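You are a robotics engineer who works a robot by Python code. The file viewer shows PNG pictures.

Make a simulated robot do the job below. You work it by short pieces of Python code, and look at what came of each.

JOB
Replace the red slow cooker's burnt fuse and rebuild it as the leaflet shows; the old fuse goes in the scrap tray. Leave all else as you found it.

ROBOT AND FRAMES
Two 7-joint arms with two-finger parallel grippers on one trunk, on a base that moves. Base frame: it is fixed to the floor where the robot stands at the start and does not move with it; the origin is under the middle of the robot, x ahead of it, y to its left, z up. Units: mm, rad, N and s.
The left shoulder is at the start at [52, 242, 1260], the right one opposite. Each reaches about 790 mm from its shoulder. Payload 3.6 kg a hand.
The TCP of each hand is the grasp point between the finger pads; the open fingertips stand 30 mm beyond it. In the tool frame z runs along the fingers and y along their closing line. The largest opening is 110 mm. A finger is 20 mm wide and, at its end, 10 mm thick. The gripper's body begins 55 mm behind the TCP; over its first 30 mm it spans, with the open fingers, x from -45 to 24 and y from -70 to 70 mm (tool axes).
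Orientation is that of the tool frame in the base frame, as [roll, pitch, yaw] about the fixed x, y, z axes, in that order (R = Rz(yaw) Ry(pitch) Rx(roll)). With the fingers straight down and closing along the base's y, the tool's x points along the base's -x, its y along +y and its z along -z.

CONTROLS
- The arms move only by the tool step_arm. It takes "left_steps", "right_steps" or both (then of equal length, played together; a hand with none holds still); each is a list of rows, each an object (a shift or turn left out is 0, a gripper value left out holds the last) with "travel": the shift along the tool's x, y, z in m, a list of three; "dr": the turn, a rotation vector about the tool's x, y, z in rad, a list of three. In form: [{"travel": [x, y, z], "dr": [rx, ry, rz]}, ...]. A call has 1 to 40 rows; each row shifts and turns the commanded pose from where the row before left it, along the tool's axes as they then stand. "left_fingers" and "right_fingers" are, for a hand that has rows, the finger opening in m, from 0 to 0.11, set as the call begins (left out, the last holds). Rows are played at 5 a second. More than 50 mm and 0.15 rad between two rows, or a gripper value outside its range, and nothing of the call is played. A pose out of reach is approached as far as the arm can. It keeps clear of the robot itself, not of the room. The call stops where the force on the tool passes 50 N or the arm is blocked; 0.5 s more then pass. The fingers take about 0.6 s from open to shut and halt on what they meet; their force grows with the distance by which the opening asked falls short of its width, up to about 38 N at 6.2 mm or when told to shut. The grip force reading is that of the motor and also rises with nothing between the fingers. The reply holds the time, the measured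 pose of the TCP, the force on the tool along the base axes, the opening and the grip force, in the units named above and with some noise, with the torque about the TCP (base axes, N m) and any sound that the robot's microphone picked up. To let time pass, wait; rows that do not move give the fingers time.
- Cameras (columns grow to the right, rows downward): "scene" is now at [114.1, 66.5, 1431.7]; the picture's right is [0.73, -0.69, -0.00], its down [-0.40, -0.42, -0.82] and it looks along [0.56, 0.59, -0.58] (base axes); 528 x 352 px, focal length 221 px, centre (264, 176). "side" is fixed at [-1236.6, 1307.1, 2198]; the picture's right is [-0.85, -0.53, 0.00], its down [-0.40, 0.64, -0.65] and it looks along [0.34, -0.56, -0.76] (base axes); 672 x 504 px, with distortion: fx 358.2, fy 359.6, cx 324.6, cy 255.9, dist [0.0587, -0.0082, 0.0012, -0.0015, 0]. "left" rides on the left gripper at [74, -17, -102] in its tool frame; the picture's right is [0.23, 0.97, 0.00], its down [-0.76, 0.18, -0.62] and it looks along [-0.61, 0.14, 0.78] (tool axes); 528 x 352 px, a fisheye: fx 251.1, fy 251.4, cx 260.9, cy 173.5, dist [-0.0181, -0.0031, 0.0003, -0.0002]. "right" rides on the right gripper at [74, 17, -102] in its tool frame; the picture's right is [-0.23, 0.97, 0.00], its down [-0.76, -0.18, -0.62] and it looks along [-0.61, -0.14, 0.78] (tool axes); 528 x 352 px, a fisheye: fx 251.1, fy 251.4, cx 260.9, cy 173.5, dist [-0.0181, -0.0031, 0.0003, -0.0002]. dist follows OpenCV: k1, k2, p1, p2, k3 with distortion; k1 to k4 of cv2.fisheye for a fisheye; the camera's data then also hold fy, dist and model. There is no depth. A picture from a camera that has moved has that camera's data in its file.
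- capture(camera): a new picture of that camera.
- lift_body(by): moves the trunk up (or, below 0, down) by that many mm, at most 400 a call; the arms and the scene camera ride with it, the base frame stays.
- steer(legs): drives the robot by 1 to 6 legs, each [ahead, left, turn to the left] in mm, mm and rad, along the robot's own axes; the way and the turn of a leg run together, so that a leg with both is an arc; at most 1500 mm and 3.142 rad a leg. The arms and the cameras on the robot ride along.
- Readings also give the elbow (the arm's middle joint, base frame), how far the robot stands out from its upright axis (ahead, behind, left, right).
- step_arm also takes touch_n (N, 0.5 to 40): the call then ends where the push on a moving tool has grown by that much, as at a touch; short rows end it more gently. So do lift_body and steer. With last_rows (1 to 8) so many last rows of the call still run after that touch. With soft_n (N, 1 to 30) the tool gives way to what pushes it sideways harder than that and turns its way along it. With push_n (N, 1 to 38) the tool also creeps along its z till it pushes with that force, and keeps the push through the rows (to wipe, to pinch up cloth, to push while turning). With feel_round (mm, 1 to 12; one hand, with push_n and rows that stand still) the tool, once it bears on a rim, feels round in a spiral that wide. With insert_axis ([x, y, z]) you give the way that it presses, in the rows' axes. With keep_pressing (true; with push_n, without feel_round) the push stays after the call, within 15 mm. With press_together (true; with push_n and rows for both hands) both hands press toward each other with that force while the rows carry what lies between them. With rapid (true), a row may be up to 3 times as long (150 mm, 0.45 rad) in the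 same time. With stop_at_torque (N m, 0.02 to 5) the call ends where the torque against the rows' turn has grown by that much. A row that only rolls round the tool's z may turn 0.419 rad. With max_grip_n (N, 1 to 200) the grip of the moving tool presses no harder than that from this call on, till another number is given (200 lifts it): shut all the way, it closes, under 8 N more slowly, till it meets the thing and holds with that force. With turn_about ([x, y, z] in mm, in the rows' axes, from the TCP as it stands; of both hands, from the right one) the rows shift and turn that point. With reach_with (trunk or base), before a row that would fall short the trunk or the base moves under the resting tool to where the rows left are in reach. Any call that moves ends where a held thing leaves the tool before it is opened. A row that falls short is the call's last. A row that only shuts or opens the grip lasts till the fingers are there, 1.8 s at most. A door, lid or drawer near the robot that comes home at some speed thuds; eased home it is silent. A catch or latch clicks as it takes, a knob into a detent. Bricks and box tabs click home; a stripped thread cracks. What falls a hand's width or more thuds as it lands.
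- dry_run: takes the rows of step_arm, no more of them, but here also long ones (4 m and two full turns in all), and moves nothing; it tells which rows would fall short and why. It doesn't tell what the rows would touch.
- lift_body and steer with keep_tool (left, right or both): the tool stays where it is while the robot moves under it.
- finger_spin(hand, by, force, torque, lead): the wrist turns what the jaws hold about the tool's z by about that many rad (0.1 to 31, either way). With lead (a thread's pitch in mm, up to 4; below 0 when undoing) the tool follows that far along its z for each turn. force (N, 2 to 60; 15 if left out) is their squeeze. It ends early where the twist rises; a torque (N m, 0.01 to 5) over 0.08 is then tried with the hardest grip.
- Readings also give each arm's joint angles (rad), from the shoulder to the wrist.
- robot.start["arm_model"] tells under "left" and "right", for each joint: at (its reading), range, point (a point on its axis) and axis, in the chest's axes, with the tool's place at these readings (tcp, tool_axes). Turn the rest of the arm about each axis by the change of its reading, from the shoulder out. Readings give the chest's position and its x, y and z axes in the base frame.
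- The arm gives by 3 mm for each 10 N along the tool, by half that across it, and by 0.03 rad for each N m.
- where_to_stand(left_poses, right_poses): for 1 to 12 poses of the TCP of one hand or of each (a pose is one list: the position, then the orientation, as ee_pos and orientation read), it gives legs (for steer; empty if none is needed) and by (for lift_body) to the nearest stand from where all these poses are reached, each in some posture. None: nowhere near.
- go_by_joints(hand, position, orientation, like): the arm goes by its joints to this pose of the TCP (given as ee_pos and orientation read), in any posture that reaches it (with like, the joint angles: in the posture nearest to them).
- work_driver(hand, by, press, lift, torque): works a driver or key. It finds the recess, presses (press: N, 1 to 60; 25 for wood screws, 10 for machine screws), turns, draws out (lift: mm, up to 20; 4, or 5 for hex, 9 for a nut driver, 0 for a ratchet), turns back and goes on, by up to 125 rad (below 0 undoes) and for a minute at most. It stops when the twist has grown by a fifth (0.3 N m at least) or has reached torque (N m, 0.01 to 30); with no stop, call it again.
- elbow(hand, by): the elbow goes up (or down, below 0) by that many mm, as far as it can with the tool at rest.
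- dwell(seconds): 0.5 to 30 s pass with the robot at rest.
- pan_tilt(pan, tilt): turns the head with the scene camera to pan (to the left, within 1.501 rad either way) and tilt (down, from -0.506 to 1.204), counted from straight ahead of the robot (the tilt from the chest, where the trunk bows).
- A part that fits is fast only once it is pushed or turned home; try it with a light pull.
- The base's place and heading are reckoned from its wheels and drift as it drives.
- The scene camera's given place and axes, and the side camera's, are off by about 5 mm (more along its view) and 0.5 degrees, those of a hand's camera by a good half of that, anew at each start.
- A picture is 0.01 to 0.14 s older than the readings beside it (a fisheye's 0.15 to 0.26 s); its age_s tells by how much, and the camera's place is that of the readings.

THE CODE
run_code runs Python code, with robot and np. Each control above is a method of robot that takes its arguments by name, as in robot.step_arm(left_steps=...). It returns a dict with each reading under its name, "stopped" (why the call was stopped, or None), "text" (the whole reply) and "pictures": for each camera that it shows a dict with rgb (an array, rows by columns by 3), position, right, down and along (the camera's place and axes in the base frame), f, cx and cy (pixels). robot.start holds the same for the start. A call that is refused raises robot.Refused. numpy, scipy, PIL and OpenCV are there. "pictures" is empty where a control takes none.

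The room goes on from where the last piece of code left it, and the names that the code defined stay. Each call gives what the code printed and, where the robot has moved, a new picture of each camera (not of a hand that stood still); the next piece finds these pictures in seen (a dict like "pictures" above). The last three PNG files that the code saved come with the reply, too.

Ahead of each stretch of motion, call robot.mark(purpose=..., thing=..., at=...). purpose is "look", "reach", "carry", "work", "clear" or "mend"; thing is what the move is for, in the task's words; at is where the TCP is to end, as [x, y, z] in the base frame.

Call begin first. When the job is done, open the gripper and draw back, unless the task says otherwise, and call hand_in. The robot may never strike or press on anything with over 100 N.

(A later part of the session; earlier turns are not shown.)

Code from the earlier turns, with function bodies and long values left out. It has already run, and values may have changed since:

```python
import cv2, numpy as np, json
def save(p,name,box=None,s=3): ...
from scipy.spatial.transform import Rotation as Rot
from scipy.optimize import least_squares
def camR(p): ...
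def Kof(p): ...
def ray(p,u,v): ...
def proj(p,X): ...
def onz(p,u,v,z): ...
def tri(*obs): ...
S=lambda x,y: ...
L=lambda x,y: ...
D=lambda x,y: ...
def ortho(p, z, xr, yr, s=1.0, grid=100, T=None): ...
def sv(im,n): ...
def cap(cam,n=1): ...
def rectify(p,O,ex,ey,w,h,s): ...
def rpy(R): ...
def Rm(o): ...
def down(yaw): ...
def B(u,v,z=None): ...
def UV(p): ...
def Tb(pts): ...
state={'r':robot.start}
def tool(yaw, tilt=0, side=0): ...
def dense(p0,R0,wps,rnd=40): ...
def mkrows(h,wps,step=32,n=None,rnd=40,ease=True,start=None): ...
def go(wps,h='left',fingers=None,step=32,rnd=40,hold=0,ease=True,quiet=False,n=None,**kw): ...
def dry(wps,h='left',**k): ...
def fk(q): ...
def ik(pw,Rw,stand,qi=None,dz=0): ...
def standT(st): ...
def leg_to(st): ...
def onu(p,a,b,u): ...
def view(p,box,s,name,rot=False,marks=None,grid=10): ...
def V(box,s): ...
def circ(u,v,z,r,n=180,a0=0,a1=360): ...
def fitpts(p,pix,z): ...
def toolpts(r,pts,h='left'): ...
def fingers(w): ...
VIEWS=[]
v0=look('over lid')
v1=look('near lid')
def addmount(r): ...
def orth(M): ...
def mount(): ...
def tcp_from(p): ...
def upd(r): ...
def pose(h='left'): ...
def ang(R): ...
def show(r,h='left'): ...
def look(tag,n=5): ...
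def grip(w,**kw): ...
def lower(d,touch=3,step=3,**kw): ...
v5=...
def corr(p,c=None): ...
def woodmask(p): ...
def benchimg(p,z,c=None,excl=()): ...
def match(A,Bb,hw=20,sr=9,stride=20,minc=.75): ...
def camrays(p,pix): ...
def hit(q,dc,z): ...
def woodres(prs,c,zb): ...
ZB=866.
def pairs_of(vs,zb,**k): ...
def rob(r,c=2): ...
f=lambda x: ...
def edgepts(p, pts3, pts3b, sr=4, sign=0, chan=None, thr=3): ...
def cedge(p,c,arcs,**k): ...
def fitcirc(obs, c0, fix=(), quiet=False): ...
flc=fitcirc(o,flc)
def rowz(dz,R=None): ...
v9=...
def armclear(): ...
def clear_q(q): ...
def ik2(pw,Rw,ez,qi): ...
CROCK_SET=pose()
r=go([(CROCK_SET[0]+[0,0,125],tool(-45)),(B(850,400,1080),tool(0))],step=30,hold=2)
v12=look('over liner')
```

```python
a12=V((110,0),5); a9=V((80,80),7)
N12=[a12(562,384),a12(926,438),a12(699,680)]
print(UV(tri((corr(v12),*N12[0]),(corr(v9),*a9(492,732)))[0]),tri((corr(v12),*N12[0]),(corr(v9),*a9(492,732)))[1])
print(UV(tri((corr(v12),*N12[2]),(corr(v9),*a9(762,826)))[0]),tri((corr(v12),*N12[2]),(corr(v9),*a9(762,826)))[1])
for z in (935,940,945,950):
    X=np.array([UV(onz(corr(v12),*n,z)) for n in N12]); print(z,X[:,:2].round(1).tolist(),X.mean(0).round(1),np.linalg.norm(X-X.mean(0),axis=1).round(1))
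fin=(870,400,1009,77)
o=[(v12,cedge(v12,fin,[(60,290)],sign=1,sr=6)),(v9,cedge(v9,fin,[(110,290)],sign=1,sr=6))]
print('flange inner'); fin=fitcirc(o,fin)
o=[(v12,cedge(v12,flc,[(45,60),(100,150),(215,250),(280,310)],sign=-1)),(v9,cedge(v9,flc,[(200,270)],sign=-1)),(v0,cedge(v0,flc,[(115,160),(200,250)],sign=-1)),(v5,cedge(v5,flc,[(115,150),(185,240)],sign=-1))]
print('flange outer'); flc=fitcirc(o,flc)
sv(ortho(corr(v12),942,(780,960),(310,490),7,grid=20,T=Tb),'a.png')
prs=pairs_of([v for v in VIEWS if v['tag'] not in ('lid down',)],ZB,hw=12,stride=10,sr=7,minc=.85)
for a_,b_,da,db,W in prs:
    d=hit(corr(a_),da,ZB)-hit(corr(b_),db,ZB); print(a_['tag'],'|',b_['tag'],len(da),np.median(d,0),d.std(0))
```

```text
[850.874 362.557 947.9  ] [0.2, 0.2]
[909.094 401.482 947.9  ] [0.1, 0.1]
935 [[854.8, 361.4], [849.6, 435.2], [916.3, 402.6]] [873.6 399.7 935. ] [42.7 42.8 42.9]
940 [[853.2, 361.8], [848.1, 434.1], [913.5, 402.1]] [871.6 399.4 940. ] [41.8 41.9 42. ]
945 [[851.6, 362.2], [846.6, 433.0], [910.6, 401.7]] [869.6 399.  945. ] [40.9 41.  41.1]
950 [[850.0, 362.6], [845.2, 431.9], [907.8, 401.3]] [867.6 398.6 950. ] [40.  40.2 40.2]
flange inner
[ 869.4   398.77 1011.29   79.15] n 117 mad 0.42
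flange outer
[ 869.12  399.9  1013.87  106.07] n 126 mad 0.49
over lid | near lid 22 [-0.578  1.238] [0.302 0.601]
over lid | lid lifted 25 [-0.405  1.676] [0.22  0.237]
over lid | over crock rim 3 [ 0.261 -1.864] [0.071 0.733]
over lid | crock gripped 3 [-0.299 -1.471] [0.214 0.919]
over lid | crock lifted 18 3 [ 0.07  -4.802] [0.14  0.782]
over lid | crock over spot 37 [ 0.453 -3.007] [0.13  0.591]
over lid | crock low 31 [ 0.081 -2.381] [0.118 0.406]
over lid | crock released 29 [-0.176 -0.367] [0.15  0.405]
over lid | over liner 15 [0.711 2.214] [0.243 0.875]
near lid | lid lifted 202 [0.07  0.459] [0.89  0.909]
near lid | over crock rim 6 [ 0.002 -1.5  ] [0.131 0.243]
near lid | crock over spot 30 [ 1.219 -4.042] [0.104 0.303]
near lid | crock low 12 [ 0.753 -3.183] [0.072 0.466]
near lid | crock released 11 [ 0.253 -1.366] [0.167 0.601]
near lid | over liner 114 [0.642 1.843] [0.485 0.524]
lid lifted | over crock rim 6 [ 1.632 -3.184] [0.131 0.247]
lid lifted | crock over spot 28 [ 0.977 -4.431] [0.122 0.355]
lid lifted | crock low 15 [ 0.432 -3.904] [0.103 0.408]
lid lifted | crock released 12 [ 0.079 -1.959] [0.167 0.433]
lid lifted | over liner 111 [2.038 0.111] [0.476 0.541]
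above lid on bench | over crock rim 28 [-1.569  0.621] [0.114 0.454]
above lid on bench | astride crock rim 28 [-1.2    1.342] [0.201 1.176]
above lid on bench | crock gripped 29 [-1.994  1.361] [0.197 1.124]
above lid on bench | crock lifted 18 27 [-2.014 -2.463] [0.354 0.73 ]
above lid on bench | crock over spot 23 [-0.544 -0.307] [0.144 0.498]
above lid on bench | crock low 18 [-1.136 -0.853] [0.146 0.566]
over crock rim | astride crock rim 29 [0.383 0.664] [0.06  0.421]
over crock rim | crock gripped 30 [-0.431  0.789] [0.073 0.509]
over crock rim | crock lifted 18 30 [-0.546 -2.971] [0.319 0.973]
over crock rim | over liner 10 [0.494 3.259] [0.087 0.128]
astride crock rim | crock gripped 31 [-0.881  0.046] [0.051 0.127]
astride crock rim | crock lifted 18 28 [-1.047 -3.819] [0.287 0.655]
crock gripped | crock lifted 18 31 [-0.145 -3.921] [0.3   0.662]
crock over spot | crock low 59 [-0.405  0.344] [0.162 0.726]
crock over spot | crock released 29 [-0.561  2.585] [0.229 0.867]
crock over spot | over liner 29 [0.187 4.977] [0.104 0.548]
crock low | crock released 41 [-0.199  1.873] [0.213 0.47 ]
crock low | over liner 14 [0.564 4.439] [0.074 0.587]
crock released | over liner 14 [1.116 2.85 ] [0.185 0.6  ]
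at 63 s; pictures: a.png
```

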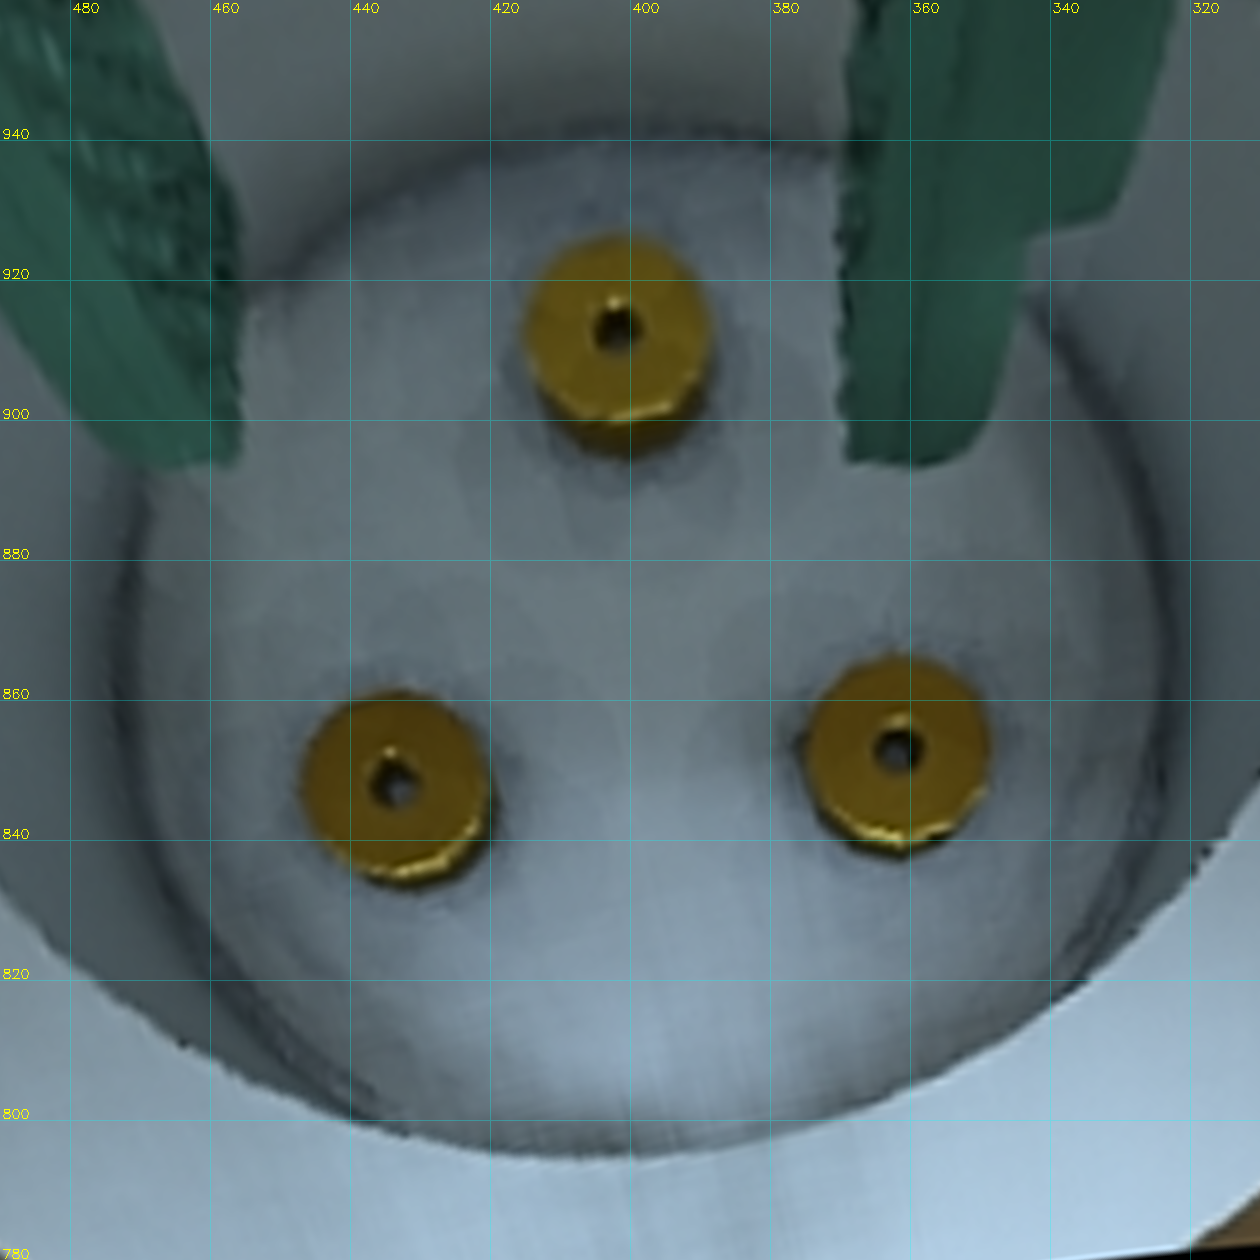

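```python
def toolcam(p,c=None):
    # the same picture with the camera given in tool axes
    t,M=mount(); q=dict(p); q['position']=t; q['right'],q['down'],q['along']=M.T; q.pop('W',None); return corr(q,c)
def onx(q,u,v,x):
    o,d=ray(q,u,v); return (o+d*(x-o[0])/d[0]).round(1)
q=toolcam(v12)
print('w',v12['w'])
for nm,pt in [('R tip in',(562,577)),('R tip out',(480,572)),('R step in',(432,686)),('R step out',(368,700)),('R mid',(290,880)),('R top',(238,1000)),('R brass',(195,1008)),('L tip in',(962,660)),('L tip out',(1025,678)),('L step in',(1080,812)),('L step out',(1135,838)),('L mid',(1180,968)),('L top',(1226,1098))]:
    print(nm,onx(q,*a12(*pt),10))
view(v12,(120,100,400,260),5,'a.png')
```

```text
w 44.3
R tip in [ 10.  -24.9  26.7]
R tip out [ 10.  -33.9  24.3]
R step in [ 10.  -33.8  -0.9]
R step out [ 10.  -39.   -5.1]
R mid [ 10.  -38.6 -31.2]
R top [ 10.  -38.6 -44.1]
R brass [ 10.  -41.3 -45.7]
L tip in [10.  22.2 26.7]
L tip out [10.  30.  25.8]
L step in [10.  31.1 -0.7]
L step out [10.  36.7 -3.3]
L mid [ 10.   36.4 -22.6]
L top [ 10.   36.5 -38.1]
at 63 s; pictures: a.png
```

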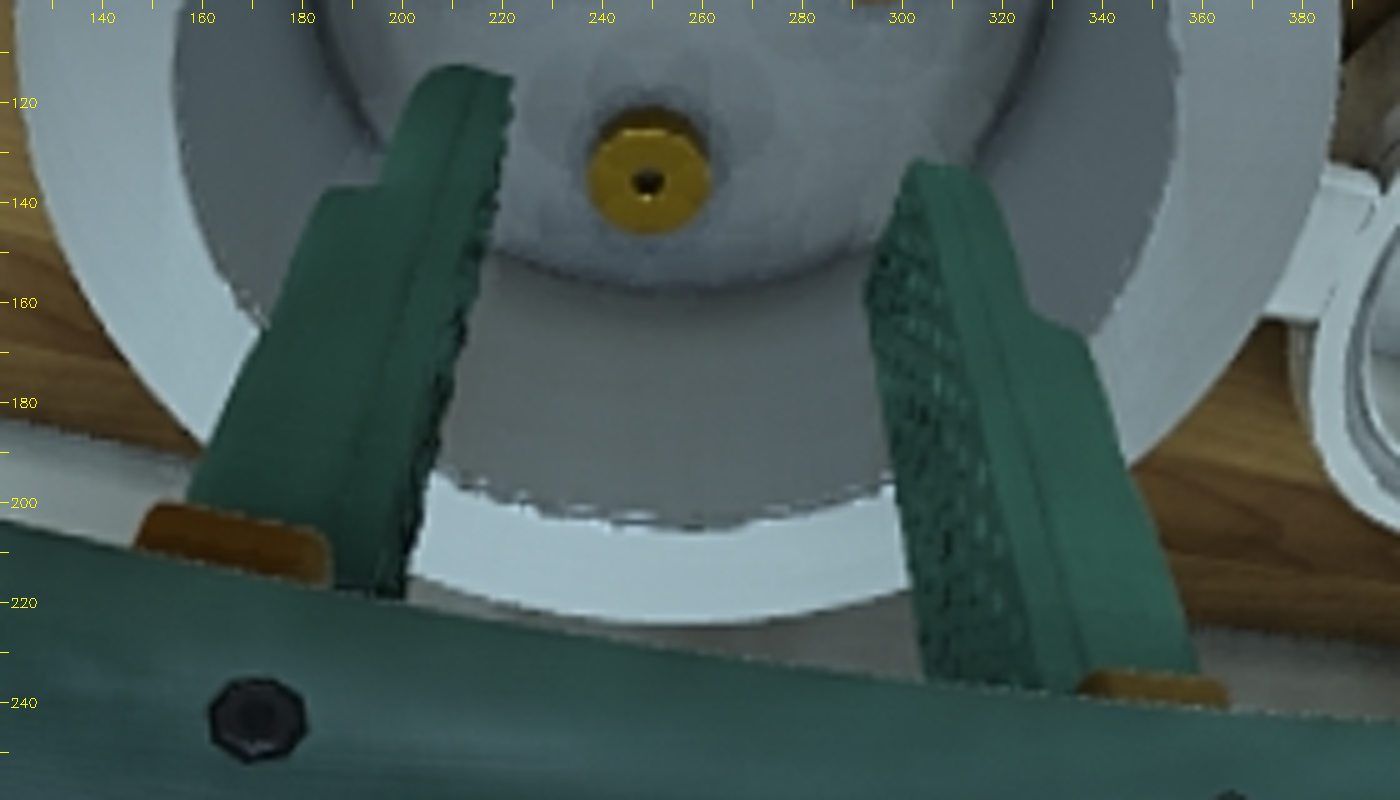

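```python
tiles=[]
sel=[v0,v1,v5,v12]
for v in sel:
    q=toolcam(v); w=v['w']; row=[]
    for s in (-1,1):
        c=proj(q,[(0,s*(w/2+3),26)])[0].round().astype(int); x0,y0=c[0]-18,c[1]-22
        im=cv2.resize(v['rgb'][y0:y0+44,x0:x0+36],None,fx=10,fy=10,interpolation=cv2.INTER_CUBIC); im=np.clip(im*1.7,0,255).astype(np.uint8)
        cv2.putText(im,'%d,%d w%.1f'%(x0,y0,w),(4,14),0,.5,(255,255,0),1); row.append(im)
    tiles.append(np.vstack(row))
sv(np.hstack(tiles),'a.png')
```

```text
at 63 s; pictures: a.png
```

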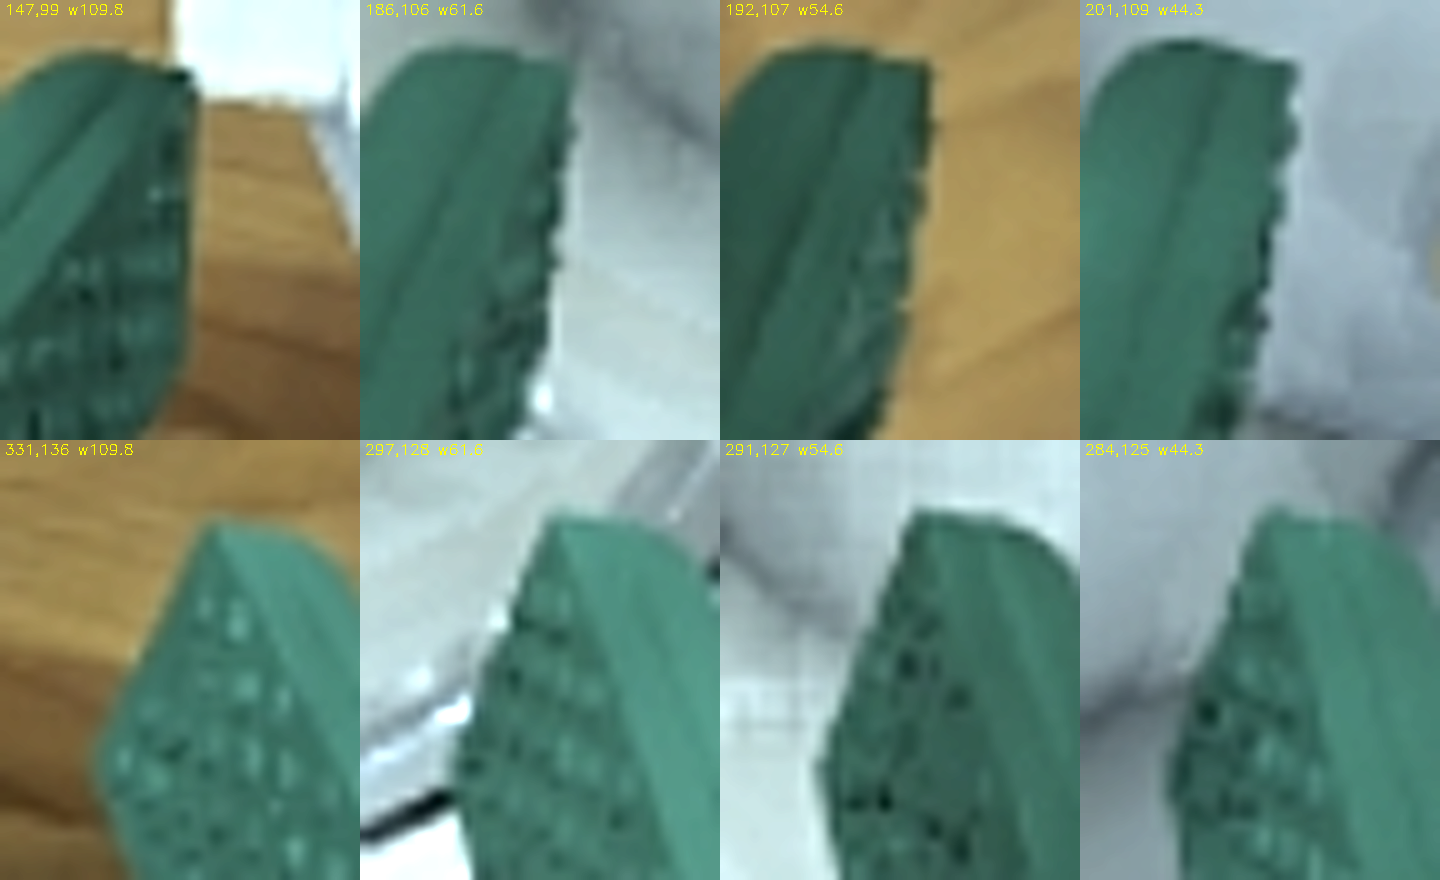

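```python
def tp(col,row,org,x,y): return (org[0]+(x-360*col+.5)/10-.5, org[1]+(y-440*row+.5)/10-.5)
FO=[(109.8,-1,1,tp(0,0,(147,99),199,72)),(109.8,-1,-1,tp(0,0,(147,99),189,360)),(109.8,1,1,tp(0,1,(331,136),208,516)),(109.8,1,-1,tp(0,1,(331,136),90,762)),
(61.6,-1,1,tp(1,0,(186,106),580,63)),(61.6,1,1,tp(1,1,(297,128),548,511)),(61.6,1,-1,tp(1,1,(297,128),449,772)),
(54.6,-1,1,tp(2,0,(192,107),934,63)),(54.6,1,1,tp(2,1,(291,127),913,509)),(54.6,1,-1,tp(2,1,(291,127),815,770)),
(44.3,-1,1,tp(3,0,(201,109),1300,63)),(44.3,1,1,tp(3,1,(284,125),1262,507)),(44.3,1,-1,tp(3,1,(284,125),1165,780))]
def fingres(c,g,zt,hx):
    q=toolcam(v0,c); return (proj(q,[(sx*hx,s*(w/2+g),zt) for w,s,sx,px in FO])-np.array([o[3] for o in FO])).ravel()
f=lambda x: np.r_[fingres(x[:6],*x[6:9])/.5,x[:3]/np.array([1.5,1.5,3]),x[3:6]/5,x[6]/1.5,(x[7]-30)/2,(x[8]-10)/1]
s=least_squares(f,[0,0,0,0,0,0,0,30,10]); print('fingers only',s.x,np.sqrt(np.diag(np.linalg.inv(s.jac.T@s.jac))),fingres(s.x[:6],*s.x[6:9]).std())
free=[v for v in VIEWS if v['tag'] in ('over lid','near lid','lid lifted','above lid on bench','over crock rim','astride crock rim','crock released','over liner')]
prs=pairs_of(free,ZB,hw=12,stride=10,sr=7,minc=.85); idx={id(v):i for i,v in enumerate(free)}
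def jig(v,c,e):
    q=corr(v,c); q=dict(q); R=Rot.from_rotvec(e[3:]/1000).as_matrix(); q['position']=q['position']+e[:3]; q['right'],q['down'],q['along']=(R@camR(q)).T; return q
def f(x):
    E=x[10:].reshape(-1,6); Q=[jig(v,x[:6],E[i]) for i,v in enumerate(free)]
    w=np.concatenate([np.einsum('nij,nj->ni',W,hit(Q[idx[id(a_)]],da,x[9])-hit(Q[idx[id(b_)]],db,x[9])).ravel() for a_,b_,da,db,W in prs])
    return np.r_[rob(w/.7),fingres(x[:6],*x[6:9])/.5,x[:3]/np.array([1.5,1.5,3]),x[3:6]/5,x[6]/1.5,(x[7]-30)/2,(x[8]-10)/1,(E/np.array([.6,.6,.6,2,2,2])).ravel()]
s=least_squares(f,np.r_[0,0,0,0,0,0,0,30,10,866,np.zeros(6*len(free))]); sd=np.sqrt(np.diag(np.linalg.inv(s.jac.T@s.jac)))
print('joint',s.x[:10],sd[:10]); print(s.x[10:].reshape(-1,6).round(1)); print('tool-frame shift',mount()[1]@s.x[:3],mount()[0])
calA=s.x.copy()
```

```text
fingers only [ 1.159 -0.518  3.565  1.621 -0.141  1.01   0.912 28.187  9.707] [0.626 0.993 1.386 4.534 3.991 2.174 0.244 1.493 0.118] 0.23156627870501698
joint [  1.558  -0.752   3.664  -0.843  -2.965   1.579   0.808  27.903   9.707 862.541] [0.244 0.905 1.317 1.611 1.521 1.332 0.224 1.449 0.114 1.6  ]
[[ 0.  -0.1 -0.4 -0.9 -0.2 -0.7]
 [-0.1 -0.2  0.9 -0.6  0.2  0.2]
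 [-0.6 -0.1 -0.5  1.3  0.8 -1.7]
 [ 0.3 -0.1 -0.  -1.2 -1.3 -0.6]
 [-0.1 -0.3  0.1 -0.9  0.5 -0.1]
 [ 0.   0.1  0.1 -0.2  0.3 -0.1]
 [-0.1 -0.1 -0.2  0.7 -0.2  2.1]
 [ 0.5  0.7  0.1  1.7  0.2 -0.5]]
tool-frame shift [-1.297  1.904  3.333] [  73.228  -17.216 -101.039]
at 63 s; pictures: none, as the robot has not moved
```

```python
CAL=calA[:6].copy(); ZB=calA[9]
for k,px in ((0,(492,732)),(2,(762,826))):
    X,e=tri((corr(v12),*N12[k]),(corr(v9),*a9(*px))); print(UV(X),e)
def brass(p,c,r=13.0,quiet=False,fix=(2,),arcs=[(-110,110)]):
    c=(c[0],c[1],c[2],r)
    for i in range(2):
        e=cedge(p,c,arcs,sign=-1,sr=4 if i==0 else 2.5,chan=(.5,.5,-1)); c=fitcirc([(p,e)],c,fix=fix,quiet=quiet or i==0)
    return c
for z in (942,945):
    X=np.array([UV(onz(corr(v12),*n,z)) for n in N12]); print(z,X[:,:2].round(1).tolist(),X.mean(0).round(1),np.linalg.norm(X-X.mean(0),axis=1).round(1))
    for x in X: brass(v12,x)
o=[(v12,cedge(v12,fin,[(60,290)],sign=1,sr=6)),(v9,cedge(v9,fin,[(110,290)],sign=1,sr=6))]
print('flange inner'); fin=fitcirc(o,fin); fitcirc(o[:1],(870,400,1009,79),fix=(2,))
print(state['r']['text'].split('\n')[-4:])
print([l for l in state['r']['text'].split('\n') if 'allow' in l])
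```

```text
[851.51  364.133 947.1  ] [0.2, 0.2]
[909.414 402.539 946.9  ] [0.1, 0.1]
942 [[853.0, 363.7], [848.2, 434.4], [912.1, 402.9]] [871.1 400.3 942. ] [40.9 41.  41.1]
[853.52 363.37 942.    12.93] n 88 mad 0.08
[848.49 434.31 942.    13.1 ] n 88 mad 0.12
[912.7  402.87 942.    12.98] n 88 mad 0.09
945 [[852.0, 363.9], [847.4, 433.7], [910.4, 402.7]] [869.9 400.1 945. ] [40.3 40.5 40.5]
[852.56 363.62 945.    12.76] n 88 mad 0.08
[847.59 433.65 945.    12.93] n 88 mad 0.12
[910.98 402.61 945.    12.82] n 88 mad 0.09
flange inner
[ 869.9   399.93 1009.53   78.5 ] n 131 mad 0.31
[ 869.74  399.93 1009.     78.7 ] n 85 mad 0.16
['stands out: [302.0, 288.0, 758.0, 620.0]', 'chest position: [91.9, 216.9, 1321.8]', 'chest axes: [[0.8108, -0.5829, -0.0539], [0.5837, 0.8119, -0.0001], [0.0439, -0.0314, 0.9985]]', 'head pan, tilt: [1.199, 0.721]']
["left joints allow a turn about the tool's z of: [4.189, -2.094]"]
at 63 s; pictures: none, as the robot has not moved
```

```python
NUT=[np.array([852.2,363.8]),np.array([847.3,433.4]),np.array([910.3,402.5])]; ZN=946
robot.mark(purpose='reach',thing='nut',at=list(map(float,B(*NUT[0],966))))
r=go([(B(*NUT[0],1050),tool(-30)),(B(*NUT[0],990),tool(-30))],fingers=34,step=22,rnd=15,hold=2)
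v13=look('over nut0')
c=brass(v13,(*NUT[0],ZN),arcs=[(-70,10),(110,190)])
view(corr(v13),(170,40,400,230),6,'a.png',marks=[(circ(*NUT[i],ZN,13),(255,0,0)) for i in range(3)])
```

```text
t 65.7 stop: None | uvz [855.  366.  990.6] yaw/tilt/side [-30.01  -0.01  -0.27] F [0.5 0.4 0.2] M [ 0.01 -0.03  0.  ] w 34.5 gf 0.0 elb [ 619.  479. 1311.] q [ 1.59  1.79 -2.03  1.38  2.05 -1.28  0.4 ]
[855.3  364.9  946.    13.13] n 64 mad 0.09
at 66 s; pictures: scene, left, side, a.png
```

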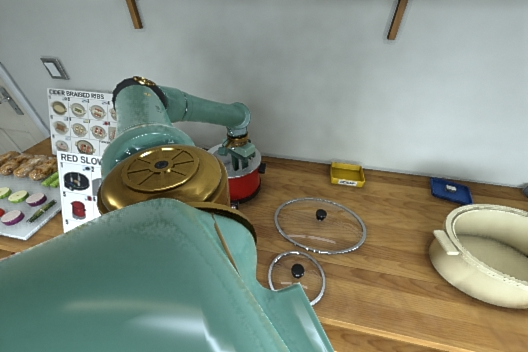

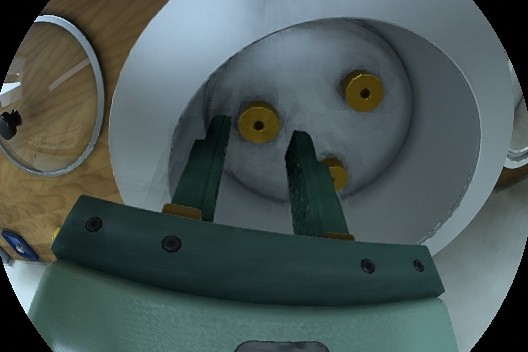

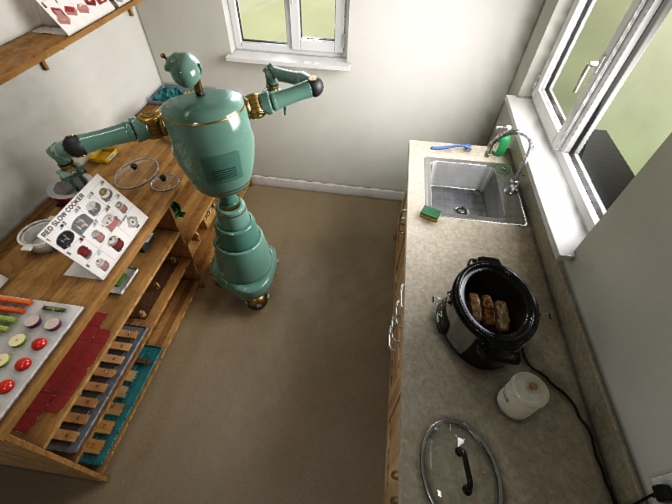

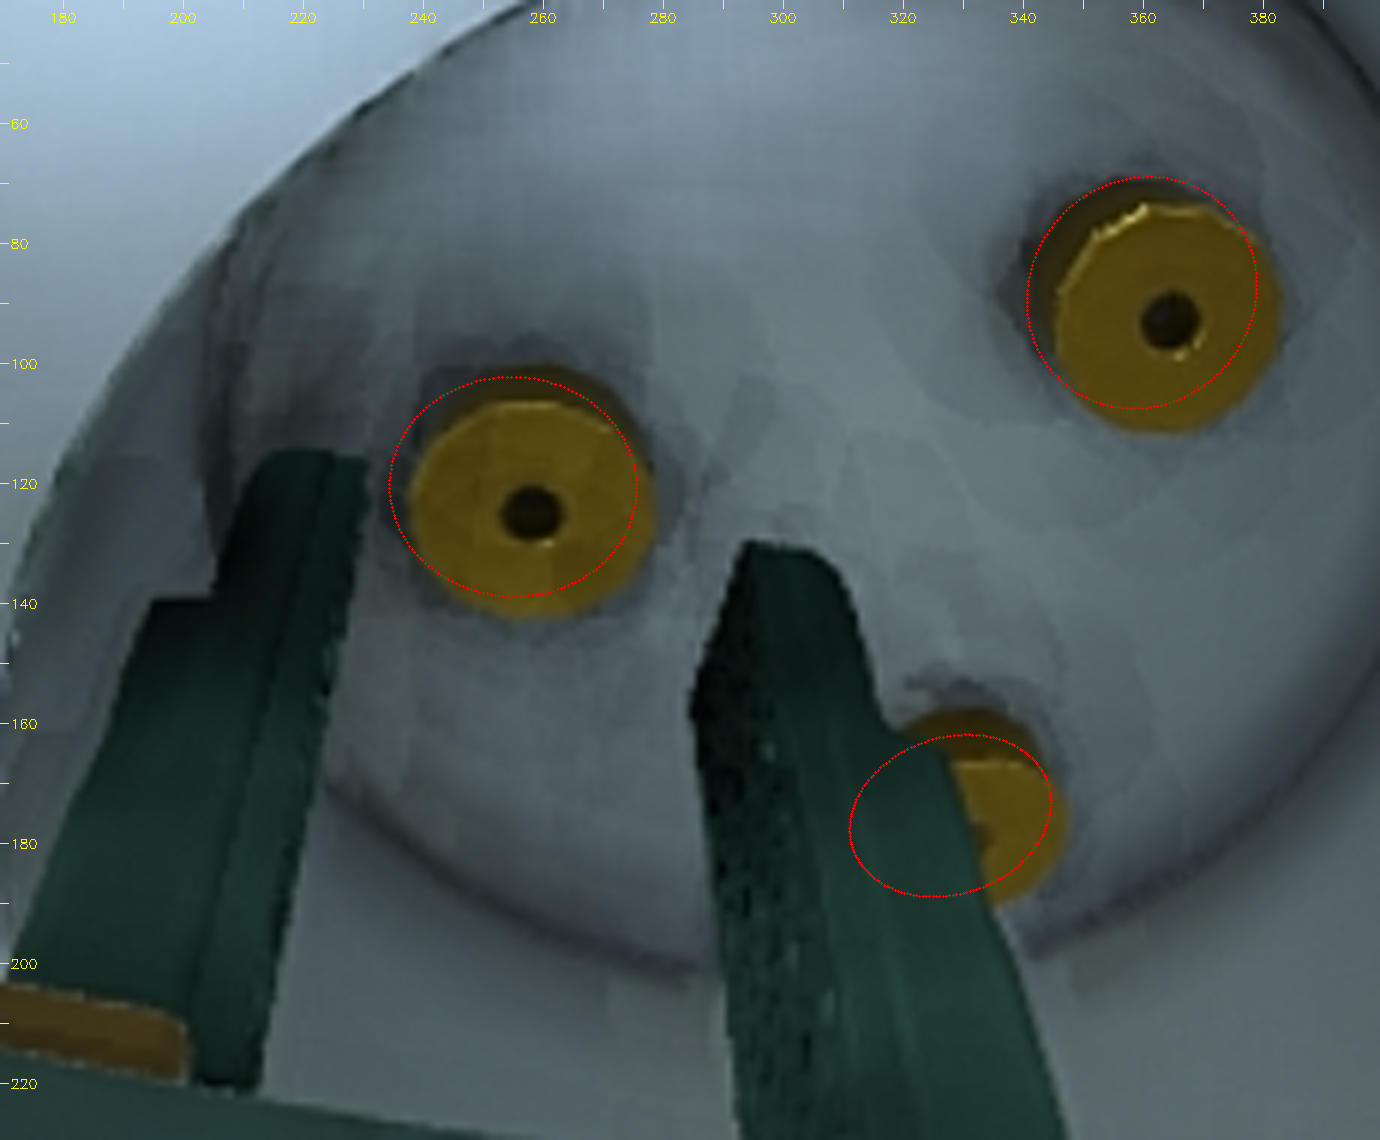

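```python
def rel(du,dv,dz,R=None,**k):
    p,R0=pose(); return go([(p+B(du,dv,dz),R0 if R is None else R)],**k)
r=rel(.3,-1.1,-24.6,step=12,hold=2)
v14=look('at nut0'); c=brass(v14,(*UV(pose()[0])[:2],ZN),arcs=[(-70,10)],fix=(2,3)); print('TCP',UV(pose()[0]))
view(corr(v14),(190,80,340,200),7,'a.png',marks=[(circ(*UV(pose()[0])[:2],ZN,13),(255,0,0))])
robot.mark(purpose='work',thing='nut',at=list(map(float,pose()[0])))
r=upd(robot.finger_spin(hand='left',by=-6.3,force=20,torque=0.6,lead=-1.0)); show(r)
v15=look('nut0 one turn')
view(corr(v15),(190,80,340,200),7,'b.png',marks=[(circ(*UV(pose()[0])[:2],ZN,13),(255,0,0))])
```

```text
t 67.2 stop: None | uvz [854.7 363.3 965.9] yaw/tilt/side [-30.05   0.07  -0.36] F [-0.3 -0.1 -0.1] M [-0.02  0.02 -0.01] w 34.5 gf 0.0 elb [ 632.  468. 1307.] q [ 1.56  1.74 -2.11  1.33  2.07 -1.17  0.34]
[855.48 363.52 946.    13.  ] n 32 mad 0.1
TCP [854.739 363.349 965.944]
t 98.9 stop: None | uvz [852.3 366.2 966.9] yaw/tilt/side [-28.93   0.23  -0.02] F [-0.4 -0.9  0. ] M [ 0.01 -0.    0.02] w 38.6 gf 0.1 elb [ 640.  459. 1332.] q [ 0.87  1.72 -1.57  1.35  2.17 -1.02  0.29]
  >> fingers rolled: -6.301
  >> strokes: 4
at 99 s; pictures: scene, left, side, a.png, b.png
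```

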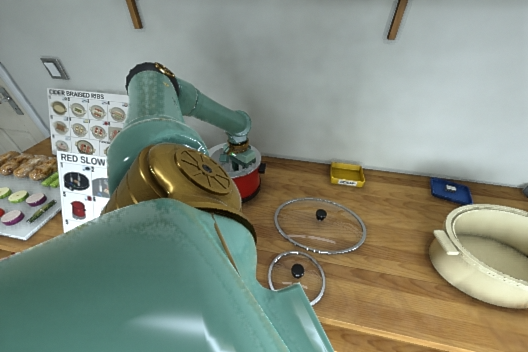

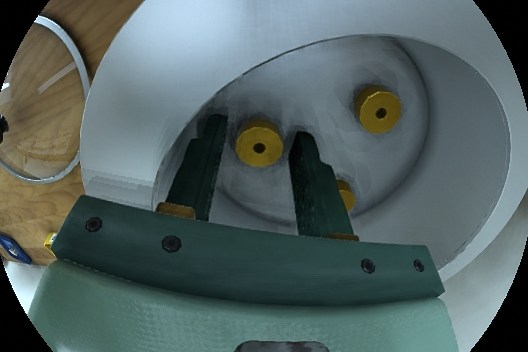

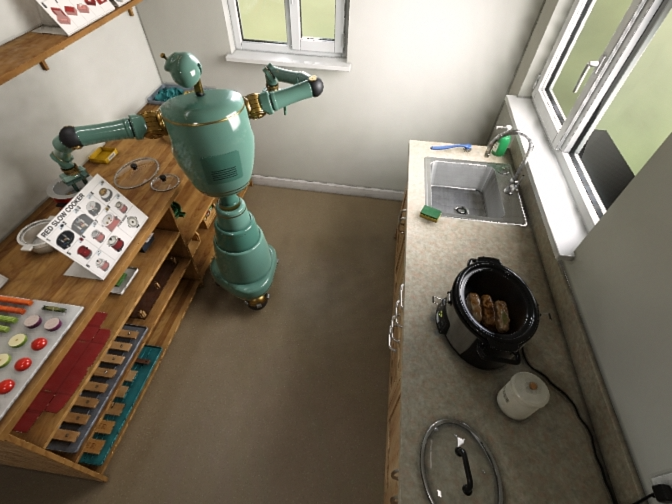

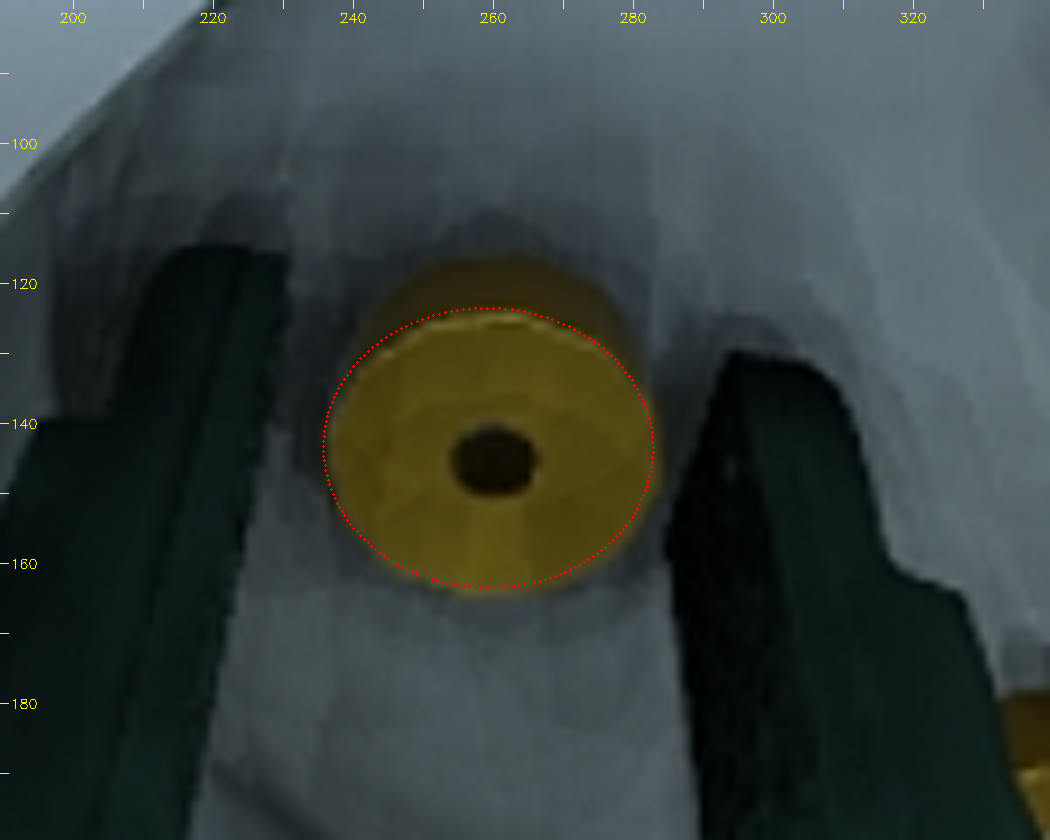

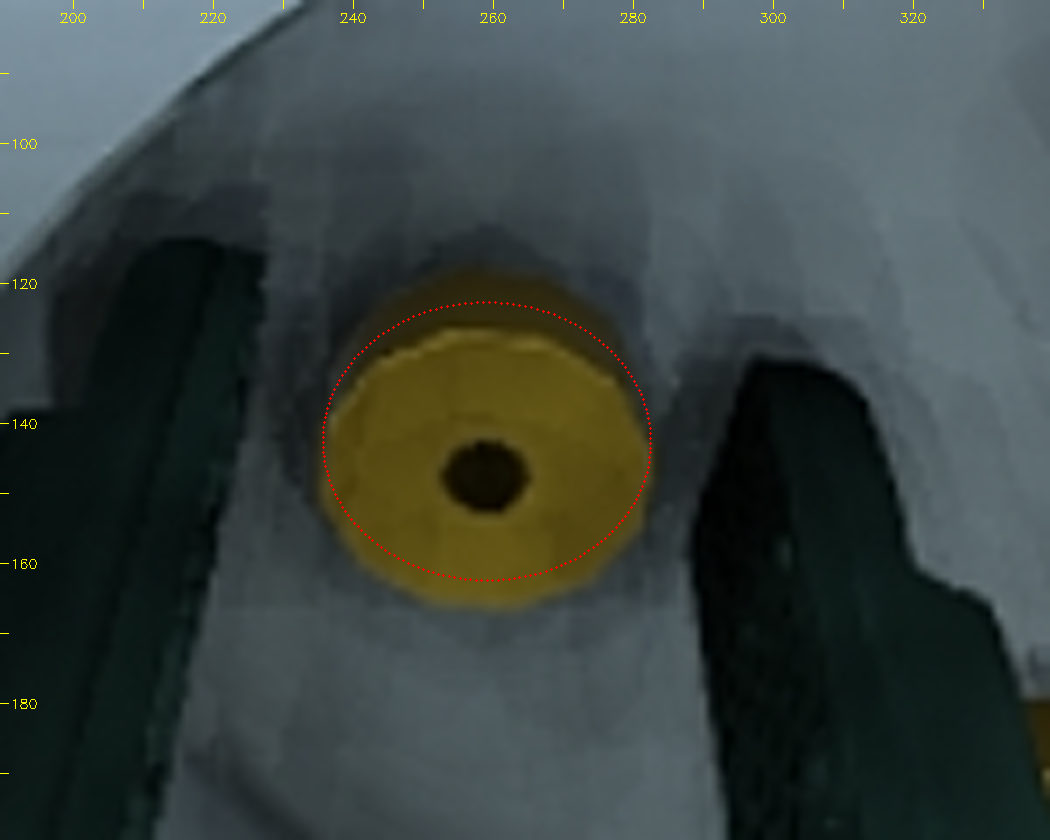

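```python
def hole(p,uvz,rad=9):
    c=proj(corr(p),[B(*uvz)])[0]; g=p['rgb'][...,:2].astype(float).mean(2); yy,xx=np.mgrid[:352,:528]
    for i in range(4):
        d=np.hypot(xx-c[0],yy-c[1]); m=d<rad; bg=np.median(g[(d>rad)&(d<rad+3)]); lo=np.percentile(g[m],5)
        w=np.clip((bg-g)/(bg-lo)*1.6-.3,0,1)*m; c=np.array([(w*xx).sum(),(w*yy).sum()])/w.sum()
    return c
for v in (v13,v14,v15):
    X=[UV(onz(corr(v),*hole(v,(*(n+[2,1]),ZN)),ZN)) for n in NUT[:2]]
    print(v['tag'],X,X[0]-X[1], UV(tcp_from(v)[0]))
```

```text
over nut0 [array([855.397, 364.914, 946.   ]), array([850.758, 435.935, 946.   ])] [  4.639 -71.021   0.   ] [854.968 365.99  990.588]
at nut0 [array([855.547, 363.606, 946.   ]), array([850.888, 435.074, 946.   ])] [  4.659 -71.467   0.   ] [854.765 363.334 965.953]
nut0 one turn [array([854.836, 365.335, 946.   ]), array([849.72, 436.93, 946.  ])] [  5.116 -71.595   0.   ] [852.277 366.199 966.861]
at 99 s; pictures: none, as the robot has not moved
```

```python
ZN=949
r=upd(robot.finger_spin(hand='left',by=-31,force=20,torque=0.6,lead=-1.0)); show(r)
v16=look('nut0 more')
view(corr(v16),(190,60,420,220),6,'a.png')
```

```text
t 169.6 stop: None | uvz [853.4 363.7 970.2] yaw/tilt/side [111.2    0.73  -0.34] F [ 0.4 -0.3 -0.1] M [0.   0.01 0.  ] w 37.5 gf 0.1 elb [ 653.  430. 1360.] q [ 0.02  1.77 -0.91  1.35  2.35 -0.88  2.63]
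  >> fingers rolled: -18.151
  >> strokes: 7
at 170 s; pictures: scene, left, side, a.png
```

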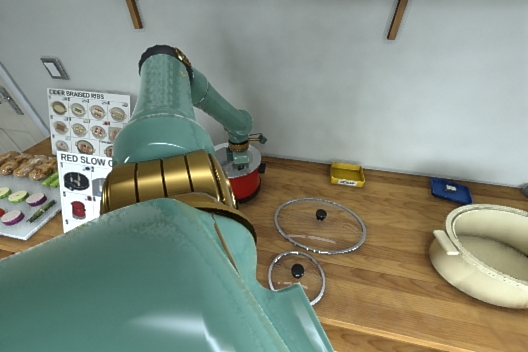

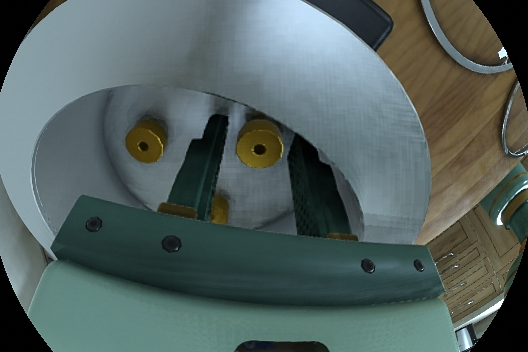

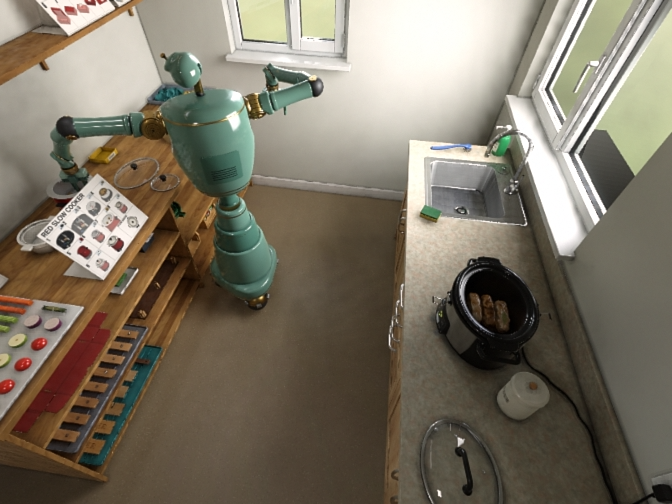

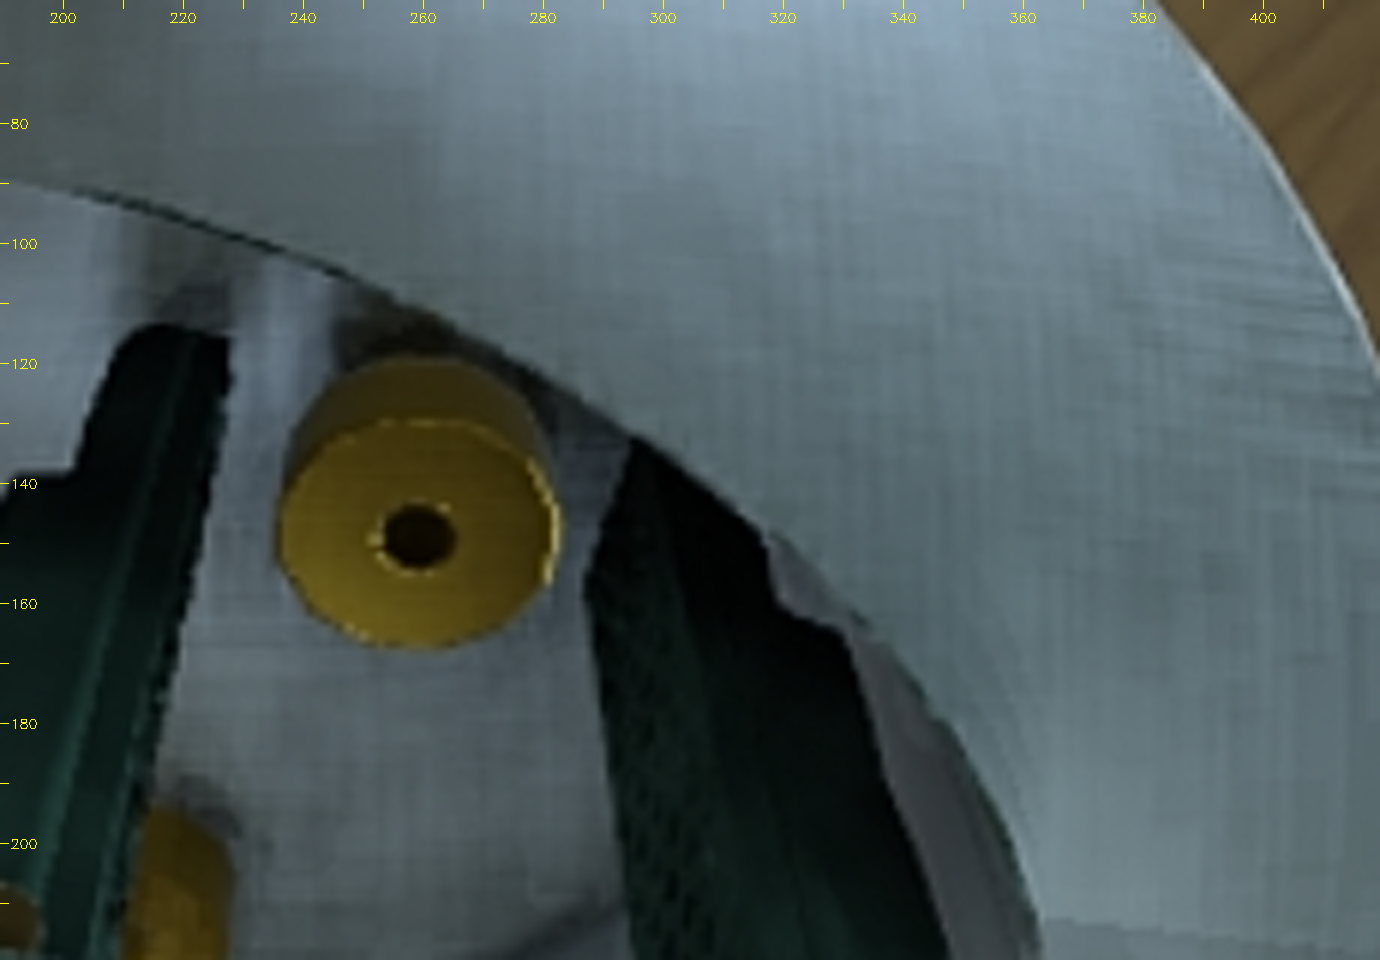

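```python
print(state['r']['text'])
r=upd(robot.finger_spin(hand='left',by=-31,force=20,torque=0.6,lead=-1.0)); show(r)
v17=look('nut0 more2')
view(corr(v17),(190,60,420,220),6,'a.png')
```

```text
clock: 169.6
left_ee_pos: [654.9, 658.4, 970.0]
left_orientation: [-3.137, 0.014, -0.816]
left_contact_force: [0.5, -0.1, -0.1]
left_mean force: [-0.32, 0.09, 0.15]
left_moment: [0.0, 0.01, 0.0]
left_grip_width: 37.5
left_grip_force: 0.1
left_joint angles: [0.019, 1.768, -0.909, 1.351, 2.347, -0.878, 2.63]
left_elbow: [444.6, 642.9, 1359.8]
right_ee_pos: [46.2, -241.6, 1183.7]
right_orientation: [3.141, -0.003, 1.922]
right_contact_force: [0.7, -0.7, 0.5]
right_mean force: [0.0, 0.25, 0.14]
right_moment: [0.0, -0.01, 0.0]
right_grip_width: 109.8
right_grip_force: 0.1
right_joint angles: [0.922, 1.854, -0.756, 2.414, -1.932, 1.843, -2.496]
right_elbow: [-241.1, -217.2, 1380.2]
trunk travel left (down, up): [-436.0, 327.0]
robot x, y, heading: [74.0, 227.5, -0.622]
stands out: [321.0, 288.0, 745.0, 620.0]
chest position: [93.0, 217.2, 1323.5]
chest axes: [[0.8108, -0.5829, -0.0534], [0.5837, 0.812, -0.0001], [0.0434, -0.0311, 0.9986]]
head pan, tilt: [1.199, 0.721]
fingers rolled: -18.151
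strokes: 7
t 185.3 stop: it has come off its thread and is still held | uvz [853.3 364.4 975.6] yaw/tilt/side [131.23   0.77  -0.51] F [ 0.  -0.8 -0.5] M [-0.01  0.    0.01] w 23.3 gf 17.6 elb [ 656.  423. 1368.] q [-0.07  1.8  -0.86  1.36  2.4  -0.85  2.94]
  >> fingers rolled: -3.491
  >> strokes: 2
  >> stopped: it has come off its thread and is still held
at 185 s; pictures: scene, left, side, a.png
```

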